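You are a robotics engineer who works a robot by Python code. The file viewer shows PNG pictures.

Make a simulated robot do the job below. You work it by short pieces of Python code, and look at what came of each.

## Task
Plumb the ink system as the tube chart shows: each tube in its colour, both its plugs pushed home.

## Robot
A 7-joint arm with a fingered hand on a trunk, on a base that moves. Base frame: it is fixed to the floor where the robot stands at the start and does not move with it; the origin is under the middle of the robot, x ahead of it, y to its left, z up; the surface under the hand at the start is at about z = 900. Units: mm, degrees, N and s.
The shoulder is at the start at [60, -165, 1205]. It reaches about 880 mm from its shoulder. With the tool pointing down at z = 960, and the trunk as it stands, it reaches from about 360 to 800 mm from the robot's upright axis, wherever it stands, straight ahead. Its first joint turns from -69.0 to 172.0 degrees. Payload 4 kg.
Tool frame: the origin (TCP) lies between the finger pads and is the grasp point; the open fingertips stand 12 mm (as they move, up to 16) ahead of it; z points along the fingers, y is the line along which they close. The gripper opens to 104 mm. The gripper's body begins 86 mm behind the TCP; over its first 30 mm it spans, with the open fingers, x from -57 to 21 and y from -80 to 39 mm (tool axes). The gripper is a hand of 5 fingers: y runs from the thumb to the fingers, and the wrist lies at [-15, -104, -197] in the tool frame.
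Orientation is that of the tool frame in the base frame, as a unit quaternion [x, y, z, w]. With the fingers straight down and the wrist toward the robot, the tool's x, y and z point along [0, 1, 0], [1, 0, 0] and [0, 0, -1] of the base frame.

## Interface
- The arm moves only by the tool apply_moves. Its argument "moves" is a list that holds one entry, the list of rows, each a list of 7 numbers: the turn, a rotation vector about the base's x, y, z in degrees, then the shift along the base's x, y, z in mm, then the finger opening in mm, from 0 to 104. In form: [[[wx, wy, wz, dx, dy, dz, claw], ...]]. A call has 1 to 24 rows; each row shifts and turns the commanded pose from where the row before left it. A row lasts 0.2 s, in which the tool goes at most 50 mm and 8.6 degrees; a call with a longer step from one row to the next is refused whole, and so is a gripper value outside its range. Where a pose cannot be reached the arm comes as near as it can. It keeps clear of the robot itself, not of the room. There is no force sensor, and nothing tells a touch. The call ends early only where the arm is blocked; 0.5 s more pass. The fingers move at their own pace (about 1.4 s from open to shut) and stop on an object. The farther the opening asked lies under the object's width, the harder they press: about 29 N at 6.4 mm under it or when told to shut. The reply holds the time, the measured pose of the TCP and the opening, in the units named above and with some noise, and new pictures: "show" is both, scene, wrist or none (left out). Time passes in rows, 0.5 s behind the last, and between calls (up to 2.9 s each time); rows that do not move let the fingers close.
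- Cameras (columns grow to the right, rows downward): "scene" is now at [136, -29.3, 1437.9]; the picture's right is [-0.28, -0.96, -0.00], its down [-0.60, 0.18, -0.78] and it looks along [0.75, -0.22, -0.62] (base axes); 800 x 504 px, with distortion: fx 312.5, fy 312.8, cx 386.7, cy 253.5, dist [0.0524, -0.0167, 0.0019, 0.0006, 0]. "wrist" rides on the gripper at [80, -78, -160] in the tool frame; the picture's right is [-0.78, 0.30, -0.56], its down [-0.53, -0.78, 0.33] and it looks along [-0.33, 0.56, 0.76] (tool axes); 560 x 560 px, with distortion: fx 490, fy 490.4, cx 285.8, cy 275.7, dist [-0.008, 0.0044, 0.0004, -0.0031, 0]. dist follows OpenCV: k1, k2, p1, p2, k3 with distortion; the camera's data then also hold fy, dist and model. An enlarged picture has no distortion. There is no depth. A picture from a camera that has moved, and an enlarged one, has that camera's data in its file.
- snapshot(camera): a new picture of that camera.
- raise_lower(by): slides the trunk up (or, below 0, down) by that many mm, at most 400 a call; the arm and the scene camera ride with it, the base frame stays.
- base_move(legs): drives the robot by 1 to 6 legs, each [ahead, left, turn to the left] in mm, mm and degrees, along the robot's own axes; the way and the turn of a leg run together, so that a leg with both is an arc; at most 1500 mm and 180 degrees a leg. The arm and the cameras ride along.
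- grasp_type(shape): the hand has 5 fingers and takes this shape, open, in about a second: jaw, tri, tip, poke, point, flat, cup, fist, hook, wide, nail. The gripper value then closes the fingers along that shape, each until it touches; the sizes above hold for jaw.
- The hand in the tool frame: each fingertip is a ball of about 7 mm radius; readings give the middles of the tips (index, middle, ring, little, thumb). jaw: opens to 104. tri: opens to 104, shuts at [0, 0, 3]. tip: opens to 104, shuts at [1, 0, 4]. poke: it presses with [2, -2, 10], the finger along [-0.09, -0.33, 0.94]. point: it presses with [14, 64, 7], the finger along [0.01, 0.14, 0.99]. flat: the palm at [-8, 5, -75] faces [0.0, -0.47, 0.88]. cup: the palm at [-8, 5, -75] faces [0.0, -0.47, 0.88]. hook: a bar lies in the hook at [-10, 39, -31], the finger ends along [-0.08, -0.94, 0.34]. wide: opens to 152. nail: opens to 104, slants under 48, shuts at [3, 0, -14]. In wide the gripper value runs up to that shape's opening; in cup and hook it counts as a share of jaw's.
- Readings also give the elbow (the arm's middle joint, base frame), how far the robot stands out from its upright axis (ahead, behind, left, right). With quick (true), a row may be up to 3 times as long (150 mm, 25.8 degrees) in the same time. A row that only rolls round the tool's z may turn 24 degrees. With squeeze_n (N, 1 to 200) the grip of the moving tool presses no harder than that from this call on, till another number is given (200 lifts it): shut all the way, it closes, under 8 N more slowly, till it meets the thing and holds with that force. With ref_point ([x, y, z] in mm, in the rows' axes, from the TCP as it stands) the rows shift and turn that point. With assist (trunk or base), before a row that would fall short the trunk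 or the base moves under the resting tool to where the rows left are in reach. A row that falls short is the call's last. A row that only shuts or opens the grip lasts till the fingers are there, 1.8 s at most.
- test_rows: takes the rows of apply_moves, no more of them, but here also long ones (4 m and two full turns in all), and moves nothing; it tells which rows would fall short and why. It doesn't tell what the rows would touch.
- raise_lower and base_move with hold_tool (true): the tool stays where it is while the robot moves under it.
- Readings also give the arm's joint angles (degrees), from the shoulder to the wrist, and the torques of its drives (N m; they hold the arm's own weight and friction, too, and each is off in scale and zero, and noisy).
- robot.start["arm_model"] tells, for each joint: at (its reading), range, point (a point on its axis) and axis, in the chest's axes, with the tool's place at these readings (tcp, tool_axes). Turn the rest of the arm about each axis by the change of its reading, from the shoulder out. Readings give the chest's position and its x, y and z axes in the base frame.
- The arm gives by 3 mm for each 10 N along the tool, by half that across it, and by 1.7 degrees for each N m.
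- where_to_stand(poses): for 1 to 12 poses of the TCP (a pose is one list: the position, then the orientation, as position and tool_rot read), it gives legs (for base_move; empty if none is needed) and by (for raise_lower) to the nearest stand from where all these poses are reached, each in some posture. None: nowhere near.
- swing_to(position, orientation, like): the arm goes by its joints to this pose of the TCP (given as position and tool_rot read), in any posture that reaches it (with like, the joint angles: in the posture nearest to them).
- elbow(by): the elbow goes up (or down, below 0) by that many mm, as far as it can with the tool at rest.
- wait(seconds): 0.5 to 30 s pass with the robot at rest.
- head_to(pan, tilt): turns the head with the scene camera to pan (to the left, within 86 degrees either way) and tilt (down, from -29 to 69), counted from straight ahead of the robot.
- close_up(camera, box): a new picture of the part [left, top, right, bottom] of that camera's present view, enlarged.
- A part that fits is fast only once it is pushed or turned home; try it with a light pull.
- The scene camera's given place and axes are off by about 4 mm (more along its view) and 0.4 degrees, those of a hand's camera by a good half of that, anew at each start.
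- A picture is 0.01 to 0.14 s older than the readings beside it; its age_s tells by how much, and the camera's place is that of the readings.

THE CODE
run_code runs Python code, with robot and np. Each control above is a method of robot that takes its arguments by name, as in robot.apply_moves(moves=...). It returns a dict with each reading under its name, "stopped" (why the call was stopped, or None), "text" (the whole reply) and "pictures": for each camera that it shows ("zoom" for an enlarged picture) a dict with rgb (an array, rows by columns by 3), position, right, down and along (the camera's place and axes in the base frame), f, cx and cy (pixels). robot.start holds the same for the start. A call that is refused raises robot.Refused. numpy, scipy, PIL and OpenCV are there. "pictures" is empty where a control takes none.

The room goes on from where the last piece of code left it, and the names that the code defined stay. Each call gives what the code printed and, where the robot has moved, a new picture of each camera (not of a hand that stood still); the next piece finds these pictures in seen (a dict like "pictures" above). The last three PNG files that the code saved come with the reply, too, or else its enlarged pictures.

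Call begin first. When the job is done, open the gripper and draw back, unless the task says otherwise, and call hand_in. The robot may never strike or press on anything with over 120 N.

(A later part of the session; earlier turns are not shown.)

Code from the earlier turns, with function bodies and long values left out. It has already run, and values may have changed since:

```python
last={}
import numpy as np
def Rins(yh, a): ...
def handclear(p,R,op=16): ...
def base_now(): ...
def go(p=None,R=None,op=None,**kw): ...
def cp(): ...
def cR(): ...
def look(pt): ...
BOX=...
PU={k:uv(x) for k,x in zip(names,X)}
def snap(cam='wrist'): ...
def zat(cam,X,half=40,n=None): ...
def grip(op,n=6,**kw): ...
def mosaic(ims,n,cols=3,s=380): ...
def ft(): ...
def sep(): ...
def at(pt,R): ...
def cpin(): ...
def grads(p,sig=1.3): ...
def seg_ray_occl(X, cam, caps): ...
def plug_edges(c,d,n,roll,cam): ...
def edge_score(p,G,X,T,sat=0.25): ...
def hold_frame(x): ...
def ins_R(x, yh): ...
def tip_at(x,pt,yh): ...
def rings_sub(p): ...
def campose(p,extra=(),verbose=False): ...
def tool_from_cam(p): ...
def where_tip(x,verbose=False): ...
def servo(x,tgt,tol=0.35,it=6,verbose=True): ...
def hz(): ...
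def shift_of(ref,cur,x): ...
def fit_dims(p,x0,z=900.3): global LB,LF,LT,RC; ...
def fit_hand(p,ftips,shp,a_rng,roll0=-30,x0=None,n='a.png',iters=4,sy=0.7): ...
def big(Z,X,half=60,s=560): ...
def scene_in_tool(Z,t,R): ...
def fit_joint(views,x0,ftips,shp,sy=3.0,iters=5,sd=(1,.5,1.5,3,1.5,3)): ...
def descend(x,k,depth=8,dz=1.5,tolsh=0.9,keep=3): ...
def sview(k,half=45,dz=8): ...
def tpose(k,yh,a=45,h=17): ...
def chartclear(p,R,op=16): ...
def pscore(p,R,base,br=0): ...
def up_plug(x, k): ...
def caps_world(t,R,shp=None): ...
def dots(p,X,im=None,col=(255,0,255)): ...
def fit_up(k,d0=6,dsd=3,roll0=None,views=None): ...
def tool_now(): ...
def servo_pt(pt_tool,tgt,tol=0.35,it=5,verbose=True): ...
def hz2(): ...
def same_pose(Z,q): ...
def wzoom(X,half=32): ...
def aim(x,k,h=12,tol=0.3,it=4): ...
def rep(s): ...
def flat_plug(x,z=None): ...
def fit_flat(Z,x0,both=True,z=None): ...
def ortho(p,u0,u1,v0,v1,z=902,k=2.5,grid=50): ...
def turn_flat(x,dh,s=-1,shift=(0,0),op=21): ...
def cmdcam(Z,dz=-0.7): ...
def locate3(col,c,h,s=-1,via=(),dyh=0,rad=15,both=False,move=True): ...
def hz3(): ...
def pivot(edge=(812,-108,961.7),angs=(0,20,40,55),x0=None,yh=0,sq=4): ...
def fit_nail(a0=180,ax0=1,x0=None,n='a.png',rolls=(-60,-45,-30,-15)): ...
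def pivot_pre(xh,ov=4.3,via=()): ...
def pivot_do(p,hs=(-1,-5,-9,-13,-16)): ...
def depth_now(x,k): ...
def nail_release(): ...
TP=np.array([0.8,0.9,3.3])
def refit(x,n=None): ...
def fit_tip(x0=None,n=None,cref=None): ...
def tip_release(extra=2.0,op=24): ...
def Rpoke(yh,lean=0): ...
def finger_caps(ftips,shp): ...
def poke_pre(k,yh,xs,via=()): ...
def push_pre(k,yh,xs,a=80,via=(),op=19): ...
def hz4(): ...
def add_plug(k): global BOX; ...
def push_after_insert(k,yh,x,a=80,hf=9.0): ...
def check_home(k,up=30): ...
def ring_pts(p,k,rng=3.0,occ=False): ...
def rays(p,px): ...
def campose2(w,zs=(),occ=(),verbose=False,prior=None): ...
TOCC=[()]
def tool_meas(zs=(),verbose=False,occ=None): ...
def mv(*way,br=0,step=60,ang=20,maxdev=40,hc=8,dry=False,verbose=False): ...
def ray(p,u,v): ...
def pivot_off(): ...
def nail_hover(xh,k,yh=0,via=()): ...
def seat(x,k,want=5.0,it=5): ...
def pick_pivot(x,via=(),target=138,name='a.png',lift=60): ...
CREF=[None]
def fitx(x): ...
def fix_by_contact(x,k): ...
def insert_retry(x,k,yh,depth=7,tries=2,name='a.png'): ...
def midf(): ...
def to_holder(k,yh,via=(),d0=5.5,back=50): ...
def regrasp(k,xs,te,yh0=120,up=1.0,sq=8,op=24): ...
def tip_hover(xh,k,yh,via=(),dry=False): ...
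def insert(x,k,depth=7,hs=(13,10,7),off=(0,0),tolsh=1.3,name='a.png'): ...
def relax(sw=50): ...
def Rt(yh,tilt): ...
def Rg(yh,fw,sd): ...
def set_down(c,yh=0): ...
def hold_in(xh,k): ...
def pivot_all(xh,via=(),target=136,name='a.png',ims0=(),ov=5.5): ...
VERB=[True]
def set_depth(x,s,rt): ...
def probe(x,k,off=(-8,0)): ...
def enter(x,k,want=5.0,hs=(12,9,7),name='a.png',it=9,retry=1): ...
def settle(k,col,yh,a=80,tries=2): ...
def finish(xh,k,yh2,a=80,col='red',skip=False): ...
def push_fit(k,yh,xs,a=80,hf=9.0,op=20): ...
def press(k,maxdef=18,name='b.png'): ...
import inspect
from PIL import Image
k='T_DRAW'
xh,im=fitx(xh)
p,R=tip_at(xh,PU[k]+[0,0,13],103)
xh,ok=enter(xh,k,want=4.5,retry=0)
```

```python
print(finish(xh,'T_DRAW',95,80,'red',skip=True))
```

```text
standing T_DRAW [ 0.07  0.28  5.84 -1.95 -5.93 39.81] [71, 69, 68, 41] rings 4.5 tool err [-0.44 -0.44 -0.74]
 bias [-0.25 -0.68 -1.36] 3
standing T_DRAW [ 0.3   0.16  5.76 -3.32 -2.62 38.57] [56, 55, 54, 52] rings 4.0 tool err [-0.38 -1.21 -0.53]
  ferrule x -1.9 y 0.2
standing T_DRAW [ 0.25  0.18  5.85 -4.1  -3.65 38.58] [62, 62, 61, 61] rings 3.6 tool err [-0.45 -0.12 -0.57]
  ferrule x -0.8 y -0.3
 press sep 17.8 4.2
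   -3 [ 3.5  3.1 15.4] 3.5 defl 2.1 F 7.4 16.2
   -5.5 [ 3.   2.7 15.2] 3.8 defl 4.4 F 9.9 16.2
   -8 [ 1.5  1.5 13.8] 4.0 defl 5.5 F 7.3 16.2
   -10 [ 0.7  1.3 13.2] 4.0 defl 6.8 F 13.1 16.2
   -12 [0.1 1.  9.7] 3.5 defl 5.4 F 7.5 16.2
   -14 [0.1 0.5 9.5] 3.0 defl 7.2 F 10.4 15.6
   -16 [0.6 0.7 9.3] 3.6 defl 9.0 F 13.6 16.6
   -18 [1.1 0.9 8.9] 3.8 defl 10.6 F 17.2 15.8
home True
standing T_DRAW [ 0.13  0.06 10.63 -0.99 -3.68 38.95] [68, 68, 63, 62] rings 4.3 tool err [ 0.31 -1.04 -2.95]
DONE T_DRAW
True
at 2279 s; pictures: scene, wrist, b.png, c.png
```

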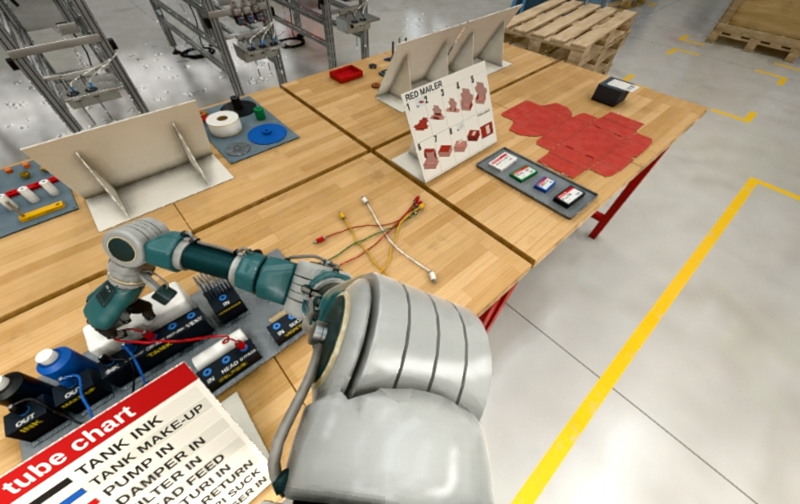

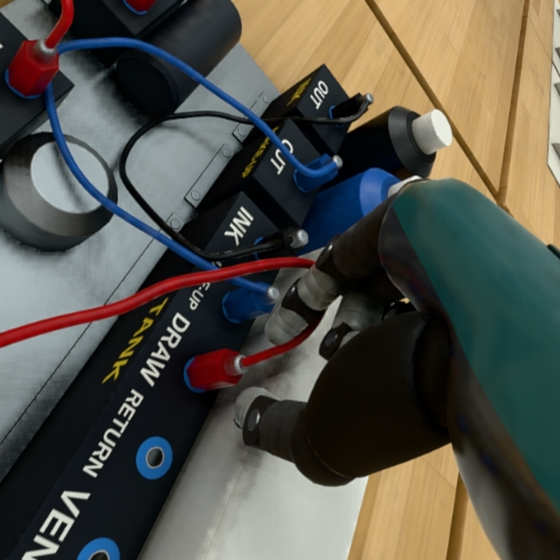

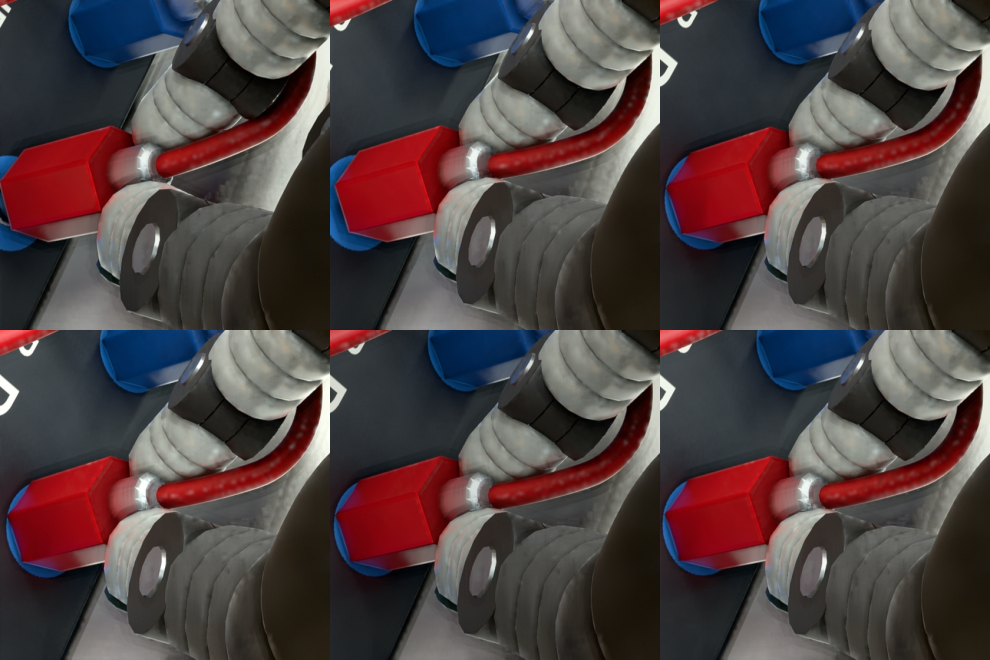

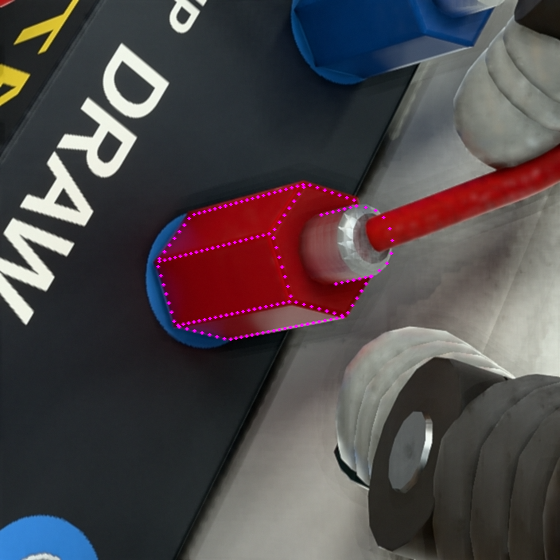

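```python
go(cp()+[0,0,35],step=10); a=snap()['rgb']; go(cp()+[-10,0,35],step=10); mosaic([a,snap()['rgb']],'a.png',s=500)
```

```text
at 2282 s; pictures: scene, wrist, a.png
```

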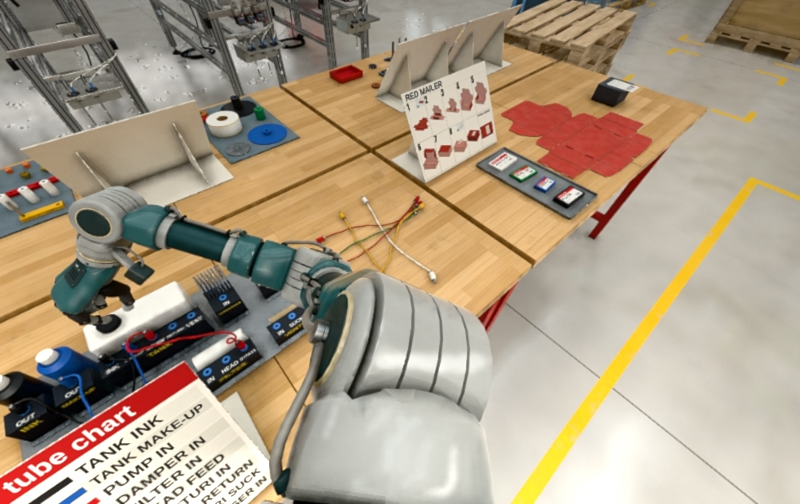

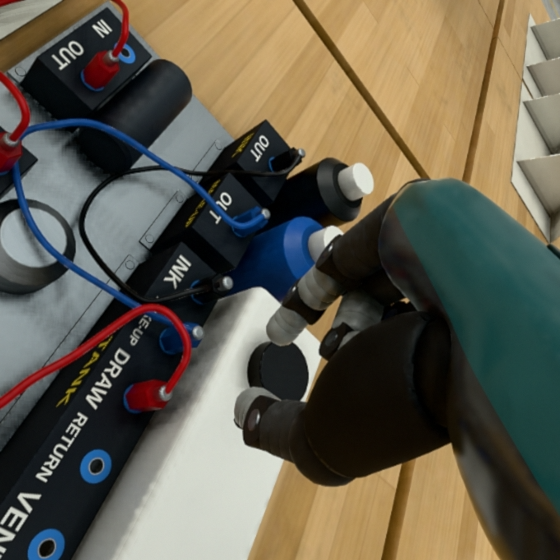

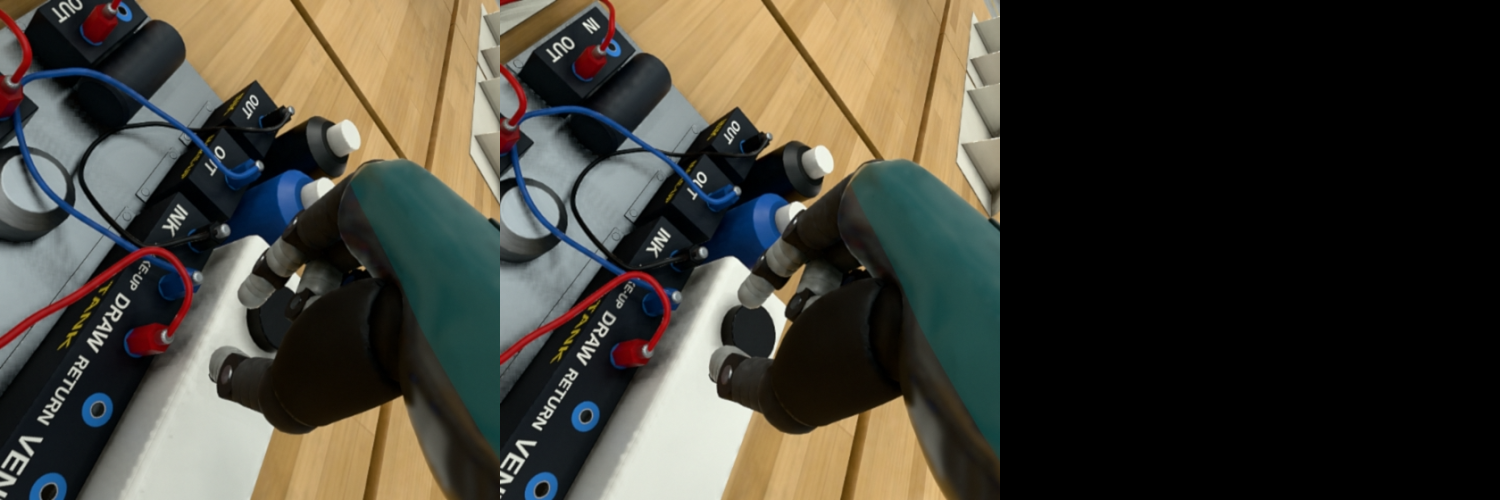

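```python
xs,te,im=to_holder('F_BYP',120,via=[([750,170,1110.],Rins(110,65)),([660,40,1100.],Rins(120,60))]); Image.fromarray(im).save('b.png'); print(xs,te)
```

```text
plan n 7 cost 33 dev 1 clear 52 minjm 22 qend [-26.  28.  33. 120.  75. -77. -96.]
standing F_BYP [-0.08  0.01  4.5  -2.18 -3.74 23.68] [68, 68, 68, 68] rings 4.8 tool err [0.02 0.3  0.07]
[-0.08  0.01  4.5  -2.18 -3.74 23.68] [0.02 0.3  0.07]
at 2293 s; pictures: scene, wrist, b.png
```

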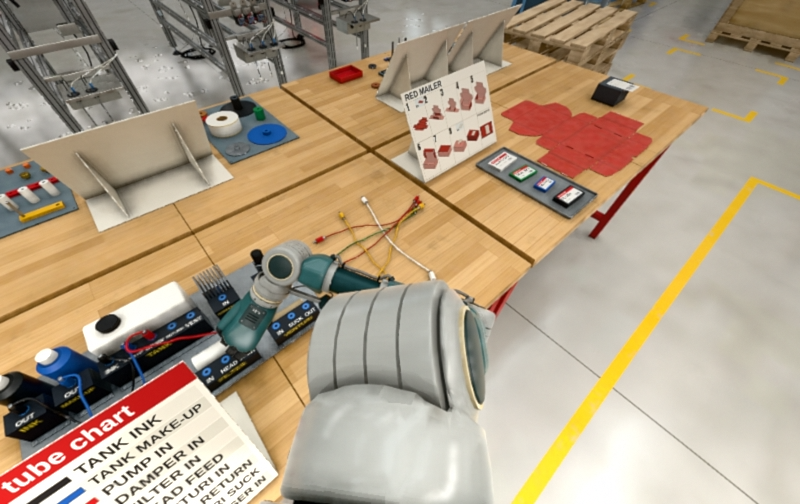

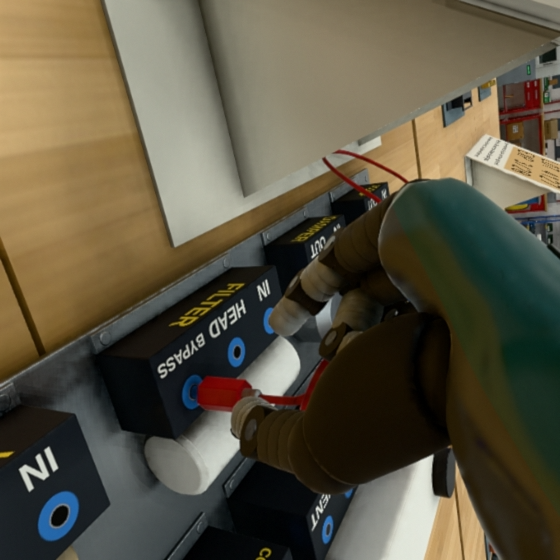

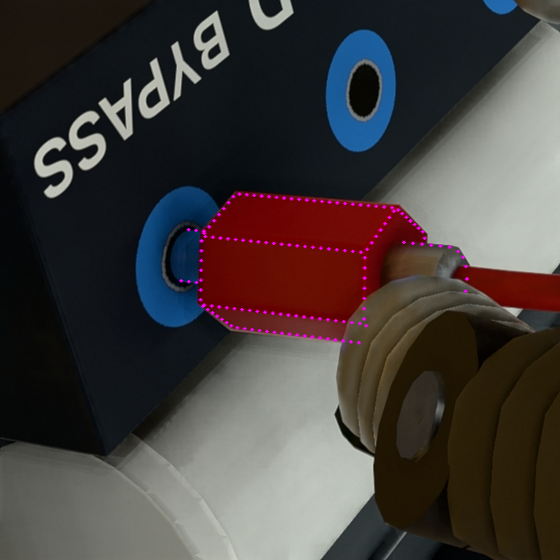

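```python
xh,ims=regrasp('F_BYP',xs,te); print(xh,sep()); mosaic(ims[-2:],'a.png')
for yh in (150,158,165):
    p,R=tip_at(xh,PU['P_IN']+[0,0,16],yh); print(yh,round(pscore(p,R,base_now())),handclear(p-[0,0,23],R,13).min().round(1))
tip_hover(xh,'P_IN',158,via=[(700,80,1070,128),(750,200,1100,142),(740,350,1100,156)],dry=True)
```

```text
standing F_BYP [ 0.29  0.12  4.18 -4.37  0.09 28.42] [91, 91, 90, 88] rings 3.4 tool err [-0.6  -0.08 -0.47]
 off [ 2.59 -1.31  0.  ]
 yh 126 b [ 1.03 -0.05 -0.13] 4 sep 25.4 23.6 3.0
 out [-0.98 -1.5  15.63] [-9.58 -4.06] 5.2
[ 0.88  0.2   4.04 49.72  2.43 36.49] 23.6
150 19 6.8
158 21 6.8
165 21 6.8
 score 21 clear 6.8
[ 692.   73. 1025.] [ -16.   34.   25.  108.   78.  -75. -107.] 162 36 35.0
[ 700.   80. 1070.] [ -16.   37.   27.  113.   80.  -74. -105.] 169 31 60.0
[ 717.  120. 1080.] [  -7.   41.   19.  108.   81.  -74. -105.] 156 36 56.0
[ 733.  160. 1090.] [   3.   43.   10.  102.   83.  -75. -106.] 145 40 58.0
[ 750.  200. 1100.] [  15.   44.    0.   94.   85.  -76. -109.] 138 39 74.0
[ 747.  250. 1100.] [  25.   46.  -14.   89.   89.  -72. -110.] 122 43 93.0
[ 743.  300. 1100.] [  37.   45.  -29.   82.   94.  -69. -113.] 110 46 92.0
[ 740.  350. 1100.] [  49.   42.  -43.   73.  100.  -66. -118.] 102 49 92.0
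[ 709.  377. 1058.] [  52.   41.  -58.   72.  107.  -56. -121.] 80 51 61.0
[ 678.  404. 1015.] [  57.   38.  -74.   69.  116.  -46. -125.] 56 47 28.0
plan n 10 cost 53 dev 3 clear 28 minjm 31 qend [  57.   38.  -74.   69.  116.  -46. -125.]
at 2314 s; pictures: scene, wrist, a.png
```

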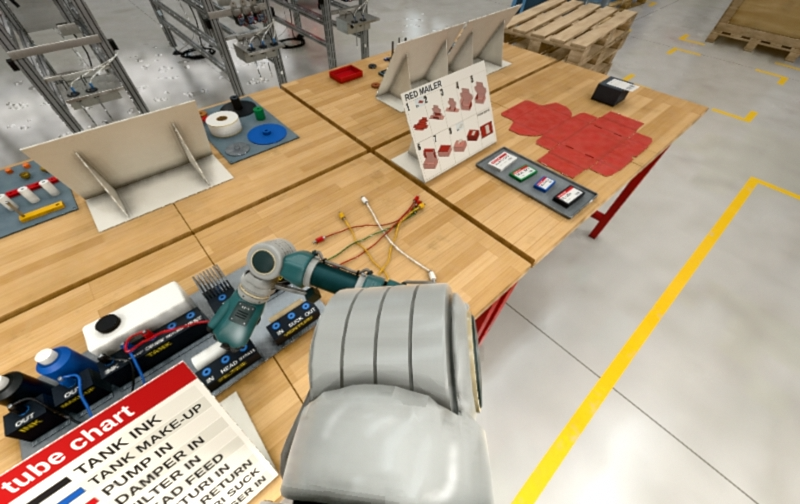

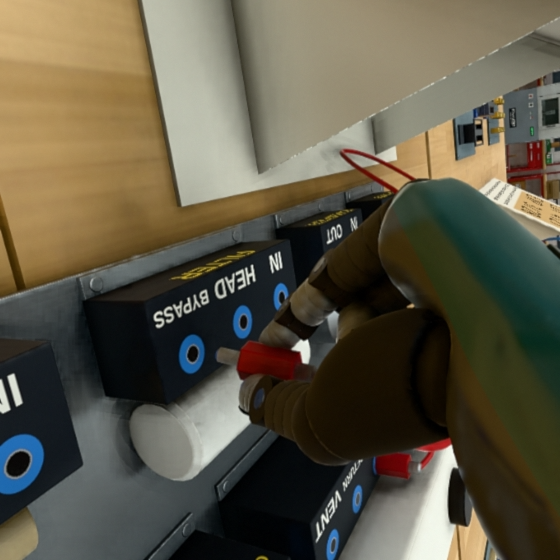

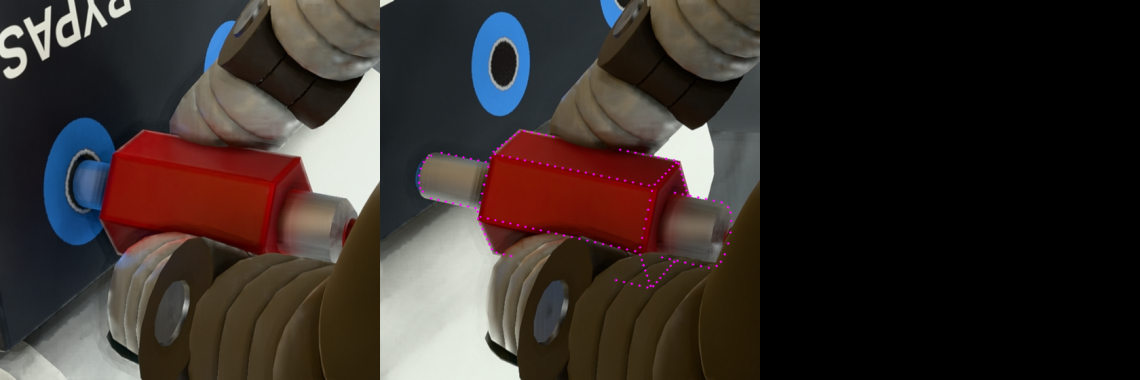

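```python
xh,im=tip_hover(xh,'P_IN',160,via=[(700,80,1070,128),(750,200,1100,142),(740,350,1100,156)]); Image.fromarray(im).save('a.png'); print(xh,sep())
```

```text
score 21 clear 6.8
plan n 10 cost 53 dev 3 clear 30 minjm 31 qend [  54.   37.  -68.   67.  112.  -50. -126.]
[ 0.75 -0.06  4.03 39.72  1.24 35.24] 23.6
at 2334 s; pictures: scene, wrist, a.png
```

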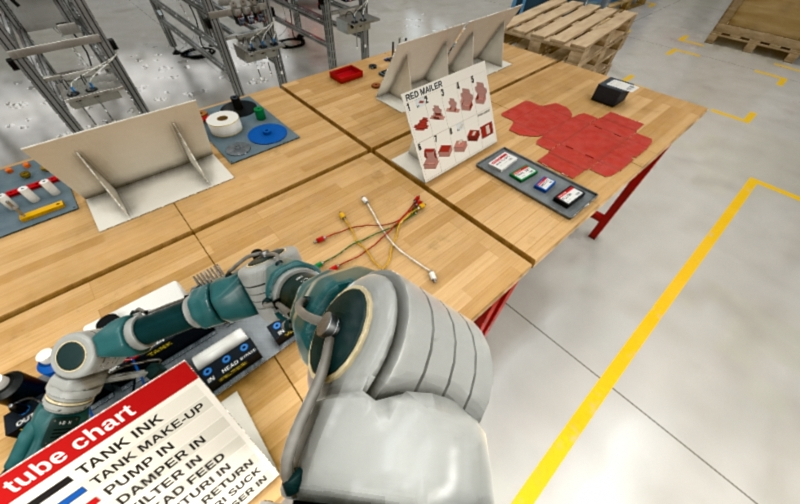

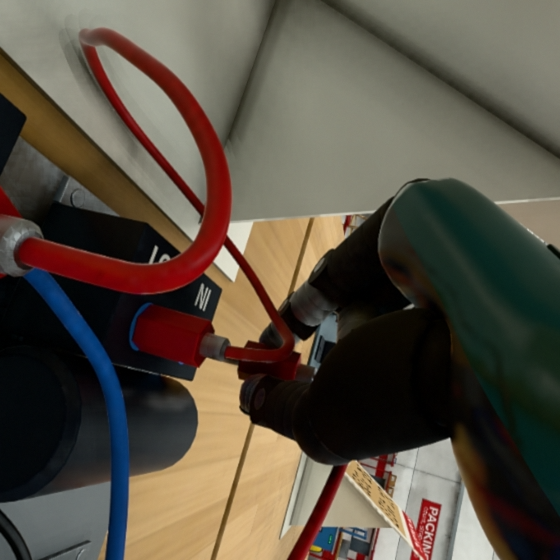

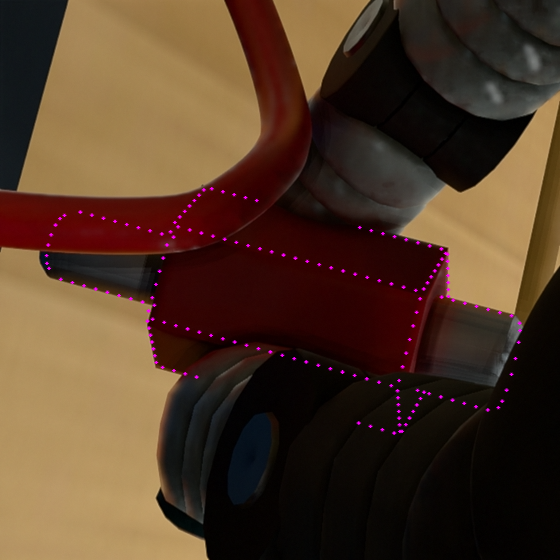

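```python
k='P_IN'; CAMT=np.array([80,-78,-160.])
for a in (40,50,60):
  x_=xh.copy(); x_[3]=a
  for yh in (125,135,145,160,170,180,190):
    p,R=tip_at(x_,PU[k]+[0,0,3],yh); c=p+R@CAMT-PU[k]
    print(a,yh,'score',round(pscore(p,R,base_now())),'hc',handclear(p-[0,0,10],R,13).min().round(1),'cam',c.round(),'az %.0f el %.0f'%(np.degrees(np.arctan2(c[1],c[0])),np.degrees(np.arctan2(c[2],np.hypot(*c[:2])))))
print(BOX.keys() if isinstance(BOX,dict) else BOX)
```

```text
40 125 score -8 hc -29.7 cam [-101. -164.   72.] az -121 el 21
40 135 score 6 hc -13.2 cam [ -70. -179.   72.] az -111 el 21
40 145 score 9 hc 1.7 cam [ -38. -189.   72.] az -101 el 21
40 160 score 14 hc 6.4 cam [  12. -192.   72.] az -86 el 21
40 170 score 11 hc 6.3 cam [  45. -187.   72.] az -76 el 21
40 180 score 3 hc 6.3 cam [  77. -177.   72.] az -66 el 21
40 190 score -99 hc -4.9 cam [ 106. -161.   72.] az -56 el 21
50 125 score 3 hc -28.0 cam [ -92. -158.  102.] az -120 el 29
50 135 score 9 hc -4.0 cam [ -64. -171.  102.] az -110 el 29
50 145 score 15 hc 5.0 cam [ -33. -180.  102.] az -100 el 29
50 160 score 19 hc 6.5 cam [  15. -182.  102.] az -85 el 29
50 170 score 18 hc 6.5 cam [  46. -177.  102.] az -75 el 29
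50 180 score 11 hc 6.5 cam [  76. -166.  102.] az -65 el 29
50 190 score -99 hc 6.5 cam [ 104. -150.  102.] az -55 el 29
60 125 score 13 hc -19.5 cam [ -80. -148.  130.] az -118 el 38
60 135 score 20 hc 4.2 cam [ -53. -160.  130.] az -108 el 38
60 145 score 23 hc 6.9 cam [ -24. -167.  130.] az -98 el 38
60 160 score 23 hc 6.6 cam [  20. -167.  130.] az -83 el 38
60 170 score 22 hc 6.6 cam [  48. -162.  130.] az -73 el 38
60 180 score 14 hc 6.6 cam [  76. -151.  130.] az -63 el 38
60 190 score -99 hc 6.6 cam [ 101. -135.  130.] az -53 el 38
[[  400.    1160.    -700.    1400.     800.     900.  ]
 [  637.     915.    -139.     472.     900.     904.  ]
 [  792.     833.     105.     305.     900.     961.  ]
 [  835.     906.     109.     294.     900.    1000.  ]
 [  854.     886.     231.     263.    1000.    1008.  ]
 [  790.     833.     322.     378.     900.     961.  ]
 [  790.     833.     397.     453.     900.     961.  ]
 [  833.     882.     325.     375.     900.    1005.  ]
 [  833.     882.     400.     450.     900.    1005.  ]
 [  845.     869.     338.     362.    1000.    1024.  ]
 [  845.     869.     412.     436.    1000.    1024.  ]
 [  792.     833.      21.      82.     900.     961.  ]
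 [  833.     899.      21.      82.     900.     990.  ]
 [  792.     833.    -105.     -25.     900.     961.  ]
 [  838.     868.     -80.     -48.     900.    1004.  ]
 [  652.     693.     347.     427.     900.     940.  ]
 [  693.     732.     335.     435.     900.     942.  ]
 [  652.     693.     213.     293.     900.     940.  ]
 [  695.     742.     230.     278.     900.     946.  ]
 [  652.     693.      48.     169.     900.     938.  ]
 [  693.     725.      58.     160.     900.     938.  ]
 [  652.     693.    -112.       8.     900.     938.  ]
 [  693.     712.    -100.      -4.     900.     925.  ]
 [  790.    1030.   -1200.    -715.     900.    1170.  ]
 [  400.     750.   -1100.    -780.     900.     925.  ]
 [  780.    1060.    1100.    1600.     900.    1170.  ]
 [  490.     760.     900.    1200.     900.     960.  ]
 [  809.61   823.61   274.92   288.92   961.69   983.69]
 [  812.61   820.61   277.92   285.92   961.69   993.69]
 [  808.8    822.8    414.78   428.78   961.69   983.69]
 [  811.8    819.8    417.78   425.78   961.69   993.69]
 [  673.35   687.35   263.94   277.94   937.86   959.86]
 [  676.35   684.35   266.94   274.94   937.86   969.86]
 [  672.66   686.66   358.74   372.74   937.86   959.86]
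 [  675.66   683.66   361.74   369.74   937.86   969.86]
 [  810.23   824.23   234.89   248.89   961.69   983.69]
 [  813.23   821.23   237.89   245.89   961.69   993.69]
 [  809.42   823.42   339.74   353.74   961.69   983.69]
 [  812.42   820.42   342.74   350.74   961.69   993.69]
 [  810.44   824.44   194.79   208.79   961.69   983.69]
 [  813.44   821.44   197.79   205.79   961.69   993.69]]
at 2334 s; pictures: none, as the robot has not moved
```

```python
def Rfor(x,a,yh):
    x_=x.copy(); x_[3]=a; return ins_R(x_,yh)
k='P_IN'; go(cp()+[0,6,12],step=6)
R=Rfor(xh,63,158); tip,d=hold_frame(xh)
pt=PU[k]+[3,31,18]; p=pt-R@tip; print(handclear(p-[0,0,24],R,12).min(), pscore(p,R,base_now()), R@d)
mv((p,R)); xh,im=fitx(xh); print(xh); tip,d=hold_frame(xh)
t,Rm,n,q=tool_meas(); print(t+Rm@tip-PU[k],n, cp()+R@tip-PU[k]); Image.fromarray(im).save('a.png')
```

```text
6.662327765322571 23.185204158411757 [-0.15 -0.37 -0.92]
plan n 2 cost 38 dev 10 clear 20 minjm 35 qend [  67.   22.  -89.   42.  129.  -56. -126.]
[ 1.04 -0.18  3.89 35.6  -0.62 34.73]
[ 3.48 29.42 15.87] 1.3 [ 3.11 29.01 18.71]
at 2343 s; pictures: scene, wrist, a.png
```

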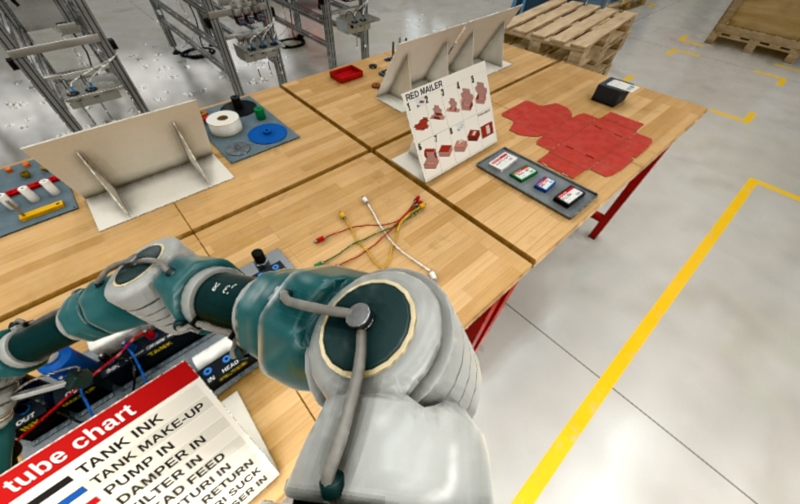

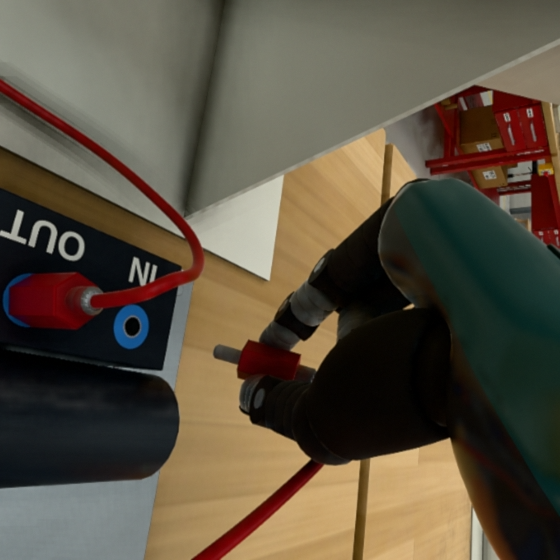

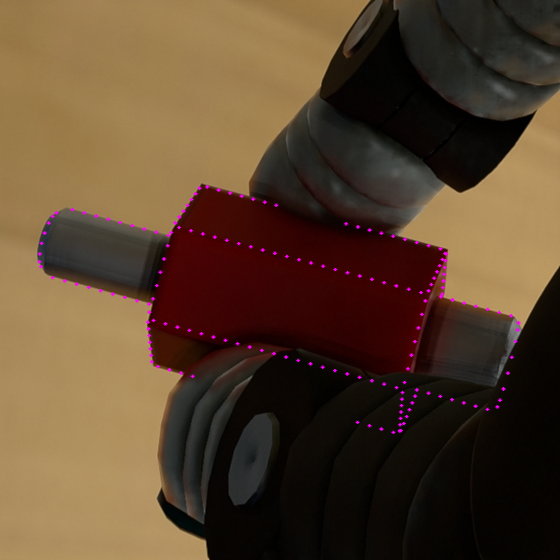

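```python
look([750,320,980]); a=zat('scene',[760,310,990],170); Image.fromarray(a['rgb']).save('a.png')
```

```text
at 2348 s; pictures: scene, wrist, a.png
```

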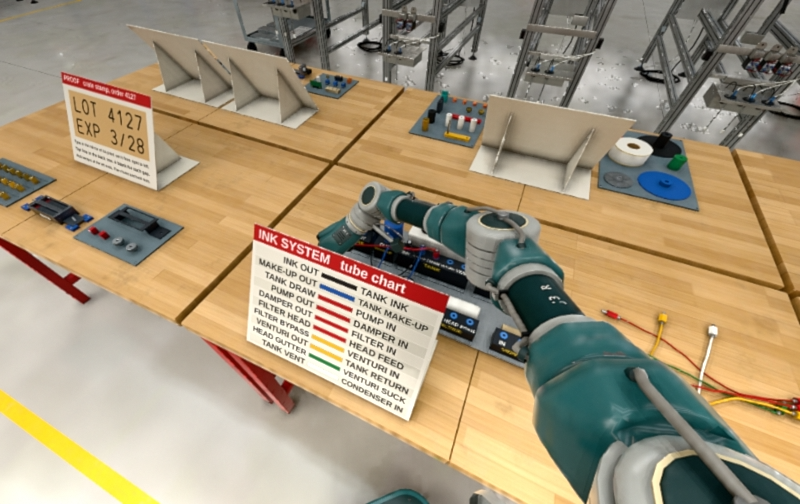

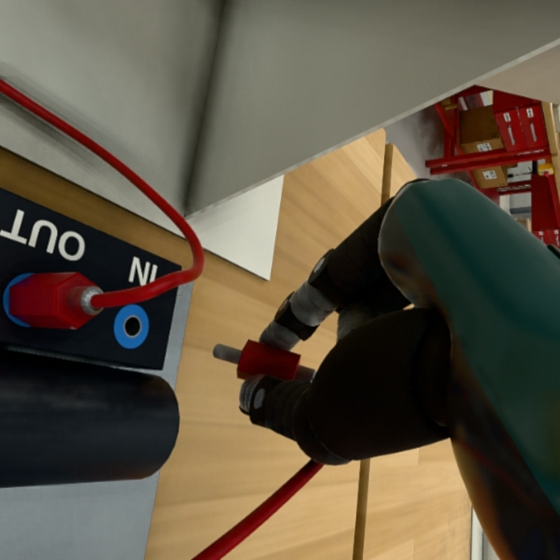

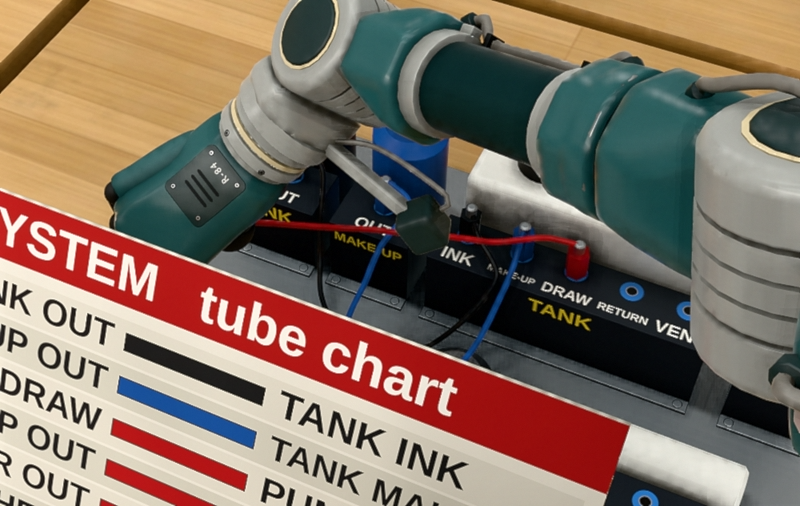

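```python
grip(0,4,squeeze_n=14); print(sep())
R=Rfor(xh,64,145); tip,d=hold_frame(xh)
pt=PU[k]+[0,26,8]; p=pt-R@tip; print(handclear(p-[0,0,14],R,12).min(), pscore(p,R,base_now()), R@d)
go(p+[0,0,6],R,step=6); xh,im=fitx(xh); print(xh,sep()); tip,d=hold_frame(xh); p=pt-R@tip; go(p,R,step=4)
t,Rm,n,q=tool_meas([zat('wrist',PU[k],22)]); print(t+Rm@tip-PU[k],n, cp()+R@tip-PU[k]); Image.fromarray(im).save('a.png')
w=snap(); o=ortho(w,640,720,380,450,z=PU[k][2],k=7,grid=10); Image.fromarray(o).save('b.png')
```

```text
23.0
4.394308454646534 21.35874096447199 [-0.27 -0.39 -0.88]
[ 0.53 -0.15  3.81 34.88 -8.34 28.44] 23.0
[-0.61 25.09  5.83] 1.1 [-0. 26.  8.]
at 2358 s; pictures: scene, wrist, a.png, b.png
```

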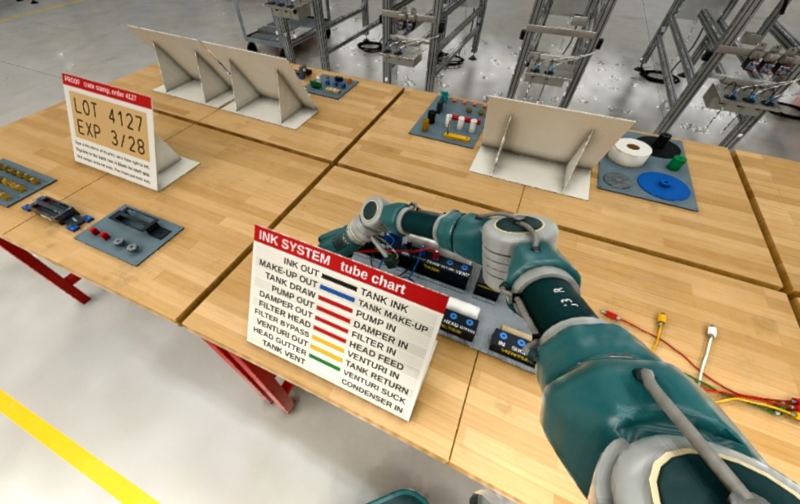

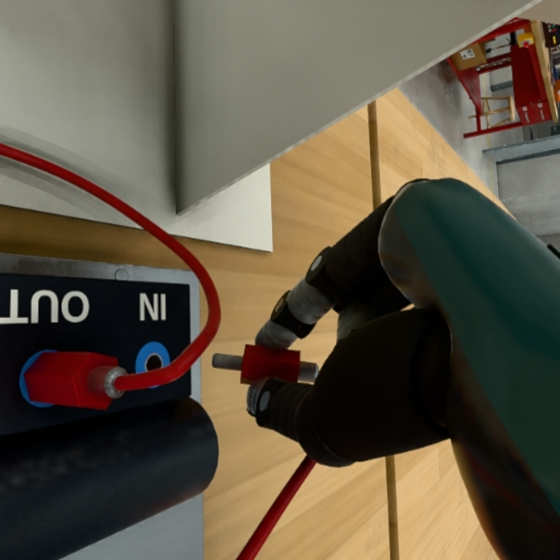

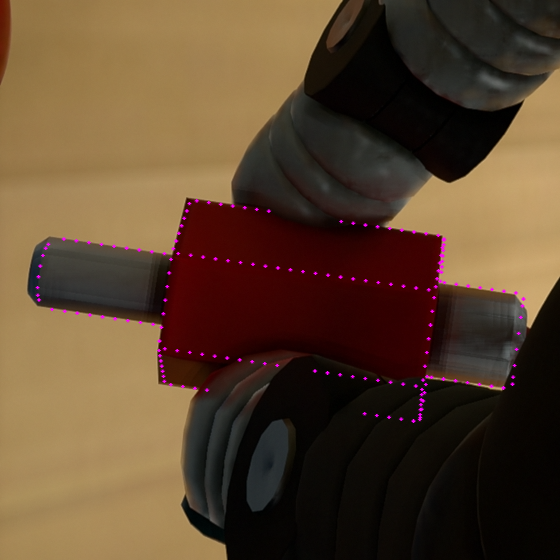

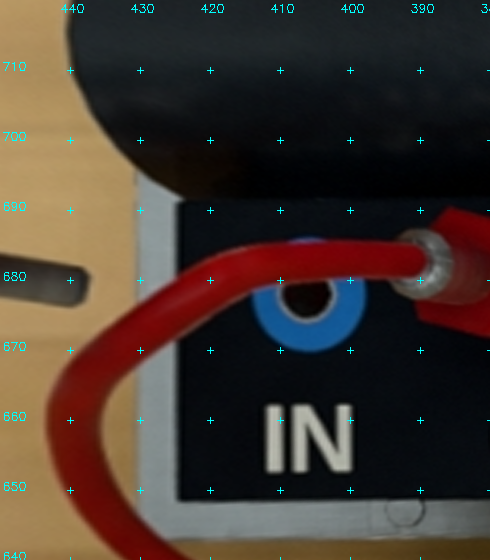

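```python
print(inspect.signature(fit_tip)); VERB[0]=True
for a0 in (15,25,35):
    x_=xh.copy(); x_[3]=a0; x2,im=fitx(x_)
Image.fromarray(im).save('a.png')
```

```text
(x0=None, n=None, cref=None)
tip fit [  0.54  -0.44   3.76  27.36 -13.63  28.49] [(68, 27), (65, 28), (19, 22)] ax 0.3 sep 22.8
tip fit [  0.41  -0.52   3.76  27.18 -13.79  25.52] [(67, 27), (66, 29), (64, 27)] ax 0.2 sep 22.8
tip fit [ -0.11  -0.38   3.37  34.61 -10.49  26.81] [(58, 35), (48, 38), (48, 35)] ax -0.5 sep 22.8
at 2367 s; pictures: a.png
```

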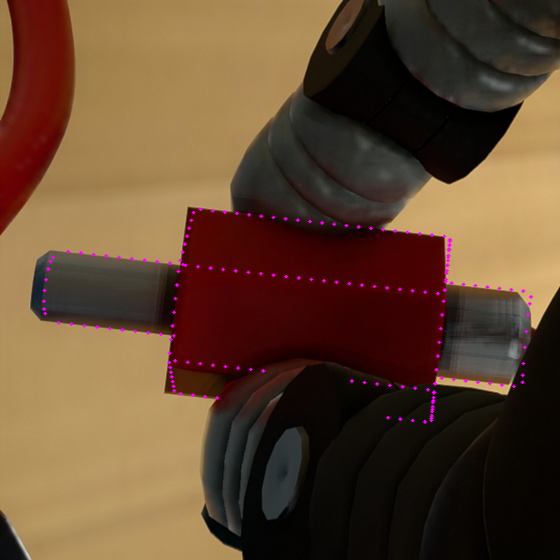

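```python
x_=xh.copy(); x_[3]=25; xh,im=fitx(x_)
go(cp()+[12,-14,22],step=8); go(cp()+[18,-16,30],step=10); go(cp()+[10,-60,20],step=15); xh,im=fitx(xh); Image.fromarray(im).save('a.png'); print(cp())
a=zat('scene',[760,290,1010],150); Image.fromarray(a['rgb']).save('b.png')
```

```text
tip fit [  0.42  -0.54   3.75  26.5  -14.1   25.12] [(72, 26), (69, 28), (69, 29)] ax 0.2 sep 22.8
tip fit [  0.37  -0.56   3.67  26.9  -14.56  27.73] [(70, 27), (70, 27), (68, 27)] ax 0.2 sep 21.4
[ 721.95  351.73 1041.22]
at 2381 s; pictures: scene, wrist, a.png, b.png
```

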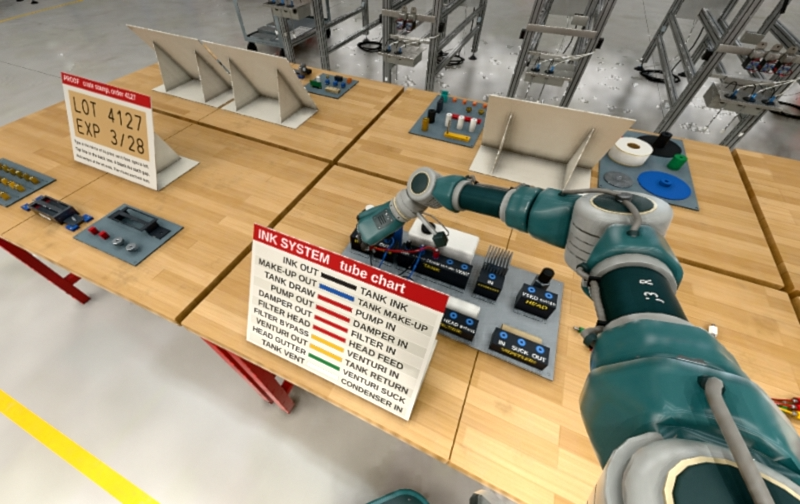

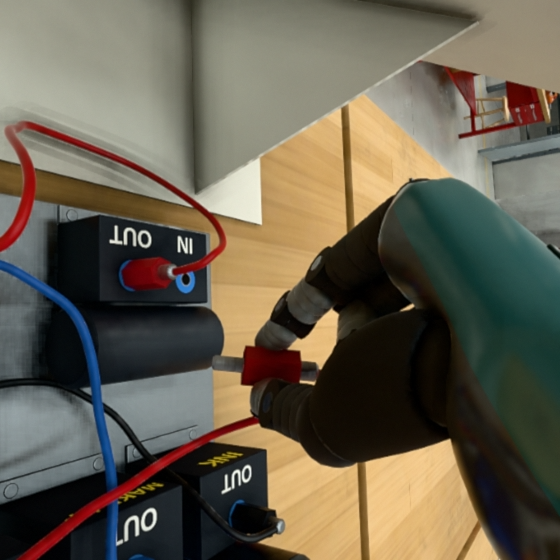

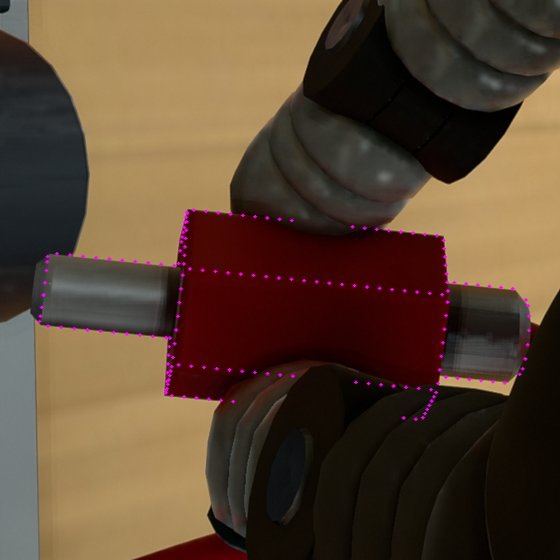

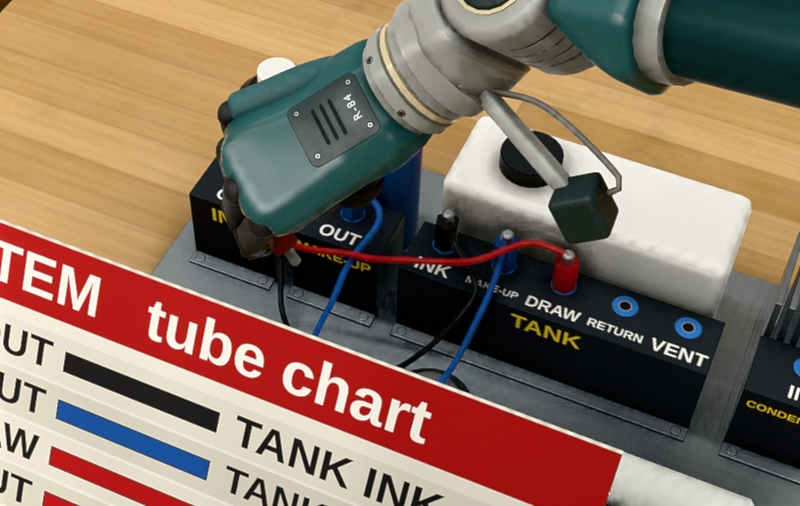

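```python
x0_=xh.copy(); x0_[4]=0
for yh in (120,135,150,165,180,195):
    R=Rfor(x0_,62,yh); tip,d=hold_frame(xh); p=PU['F_IN']+[-3,22,-4]-R@tip
    s='%d face: score %d hc %.1f |'%(yh,pscore(p,R,base_now()),handclear(p,R,12).min())
    x_=x0_.copy(); x_[3]=60
    for k in ('F_IN','F_HEAD','F_BYP'):
        p,R=tip_at(x_,PU[k]+[0,0,-5],yh); s+=' %s %d %.1f'%(k,pscore(p,R,base_now()),handclear(p,R,14).min())
    print(s)
for yh in (0,20,40,60,80,100):
    s='%d'%yh
    for k in ('F_IN','F_HEAD','F_BYP'):
        p,R=tip_at(x_,PU[k]+[0,0,-5],yh); s+=' %s %d %.1f'%(k,pscore(p,R,base_now()),handclear(p,R,24).min())
    print(s)
```

```text
120 face: score 29 hc 8.0 | F_IN 29 10.9 F_HEAD 29 10.9 F_BYP 29 10.9
135 face: score 29 hc 8.3 | F_IN 29 10.9 F_HEAD 29 10.9 F_BYP 29 10.9
150 face: score 29 hc 9.3 | F_IN 29 10.9 F_HEAD 29 10.9 F_BYP 29 10.9
165 face: score 29 hc 10.6 | F_IN 29 10.9 F_HEAD 29 10.9 F_BYP 27 10.9
180 face: score 26 hc 11.0 | F_IN 22 10.9 F_HEAD 19 10.9 F_BYP 16 10.9
195 face: score 15 hc 8.3 | F_IN 11 10.9 F_HEAD 9 10.9 F_BYP 6 10.9
0 F_IN -14 -62.0 F_HEAD -14 -62.0 F_BYP -14 -62.0
20 F_IN -11 -52.2 F_HEAD -11 -52.5 F_BYP -10 -50.2
40 F_IN -9 -45.1 F_HEAD -8 -40.6 F_BYP 3 -26.5
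60 F_IN -7 -39.8 F_HEAD 5 -13.3 F_BYP 25 10.9
80 F_IN 5 -7.0 F_HEAD 25 10.9 F_BYP 27 10.9
100 F_IN 22 10.9 F_HEAD 29 10.9 F_BYP 29 10.9
at 2381 s; pictures: none, as the robot has not moved
```

```python
R=Rfor(x0_,64,168); tip,d=hold_frame(xh); print(R@d)
pt=PU['F_IN']+[-3,25,8]; p=pt-R@tip
mv(([735,270,1060.],cR()),(p+[10,5,70],R),(p+[0,0,20],R)); go(p,R,step=6); xh,im=fitx(xh); tip,d=hold_frame(xh); TOCC[0]=()
t,Rm,n,q=tool_meas([zat('wrist',PU['F_IN'],22)]); print(t+Rm@tip-PU['F_IN'],n, cp()+R@tip-PU['F_IN']); Image.fromarray(im).save('a.png')
o=ortho(q,640,720,120,190,z=PU['F_IN'][2],k=7,grid=10) if 'rgb' in q else None
if o is not None: Image.fromarray(o).save('b.png')
print(PU['F_IN'])
```

```text
[ 0.12 -0.62 -0.77]
plan n 5 cost 20 dev 1 clear 38 minjm 37 qend [  50.   62.  -75.   81.  123.  -63. -135.]
tip fit [ -0.11  -0.53   3.57  27.99 -16.8   24.32] [(74, 28), (72, 29), (72, 29)] ax -0.2 sep 21.9
[-0.3  24.89  6.69] 2.3 [-2.01 25.67  8.25]
[681.05 146.24 937.86]
at 2390 s; pictures: scene, wrist, a.png, b.png
```

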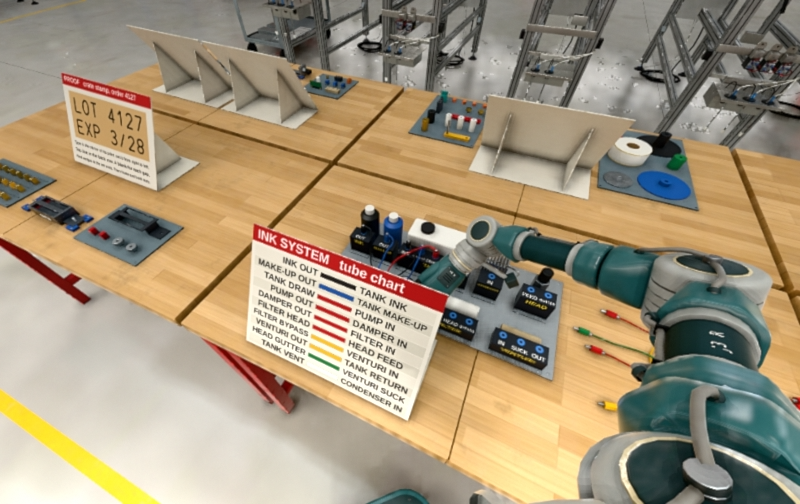

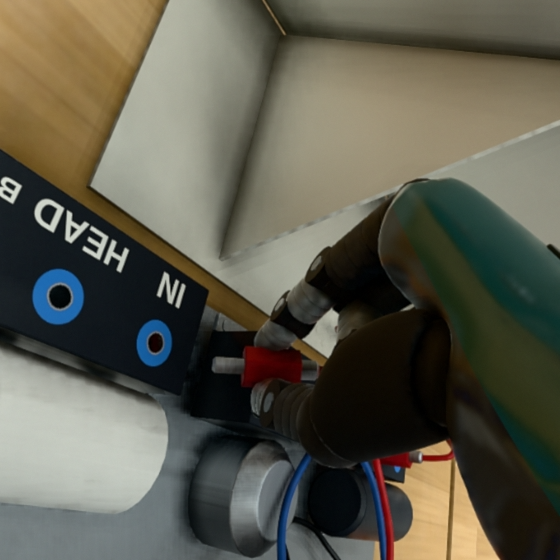

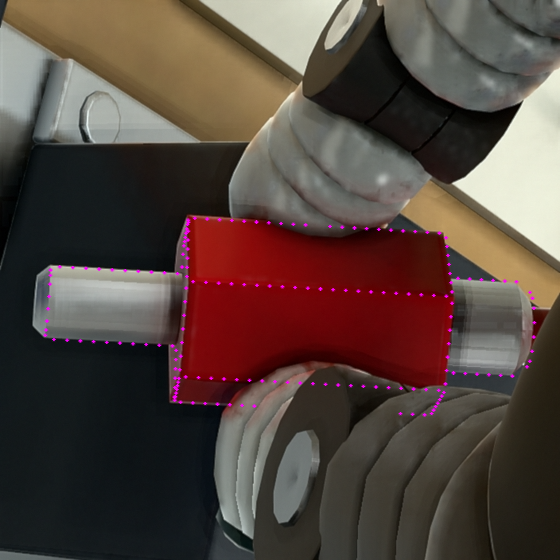

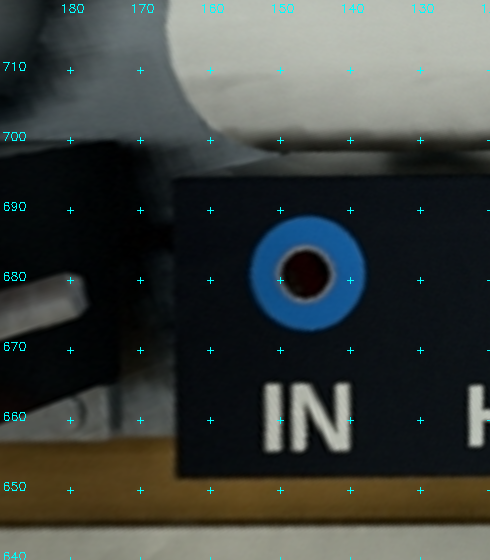

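```python
grip(0,3,squeeze_n=8); go(cp()+[-2,0,-11.2],step=3); p0=cp(); ims=[]
for dv,dz in ((4,0),(7,0.5),(10,1.5),(12.5,2.3),(15,3),(17,3.3),(19,3.3)):
    go(p0+[0,-dv,dz],step=1.5); best=None
    x_=xh.copy(); x_[3]+=5; xh,im=fitx(x_); ims.append(im); t,Rm,n,q=tool_meas([zat('wrist',PU['F_IN'],22)]); tip,d=hold_frame(xh); print('   ',dv,(t+Rm@tip-PU['F_IN']).round(1),(Rm@d).round(2),n)
    if xh[3]>61 or sep()<17: break
mosaic(ims[-6:],'a.png',s=330)
```

```text
tip fit [  0.56  -0.88   3.97  23.99 -11.78  31.02] [(73, 24), (72, 25), (71, 26)] ax 0.4 sep 22.7
    4 [-4.9 19.7 -5.1] [ 0.07 -0.66 -0.75] 2.3
tip fit [  0.3   -0.81   3.91  30.6  -11.13  29.04] [(73, 31), (73, 29), (72, 29)] ax 0.2 sep 21.4
    7 [-5.  19.6 -5.7] [ 0.07 -0.57 -0.82] 2.3
tip fit [ -0.12  -0.76   3.65  37.71 -10.21  27.74] [(66, 38), (64, 37), (61, 35)] ax -0.2 sep 22.2
    10 [-4.7 19.5 -6.2] [ 0.08 -0.46 -0.88] 2.3
tip fit [-0.18 -0.71  3.47 45.94 -8.59 25.05] [(64, 46), (63, 44), (61, 46)] ax -0.3 sep 22.2
    12.5 [-4.6 20.8 -6.9] [ 0.08 -0.33 -0.94] 2.3
tip fit [ 0.01 -0.8   3.8  50.08 -9.39 24.05] [(62, 50), (61, 52), (61, 51)] ax 0.2 sep 23.3
    15 [-4.  19.  -5.6] [ 0.11 -0.26 -0.96] 2.7
tip fit [-0.   -0.9   4.04 54.51 -5.98 21.49] [(62, 55), (60, 55), (57, 57)] ax 0.3 sep 22.4
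    17 [-4.1 18.7 -5.7] [ 0.07 -0.18 -0.98] 2.8
tip fit [-0.04 -0.81  3.98 60.06 -5.63 19.45] [(58, 60), (55, 59), (55, 64)] ax 0.3 sep 22.4
    19 [-3.9 18.9 -6.6] [ 0.08 -0.08 -0.99] 3.0
at 2415 s; pictures: scene, wrist, a.png
```

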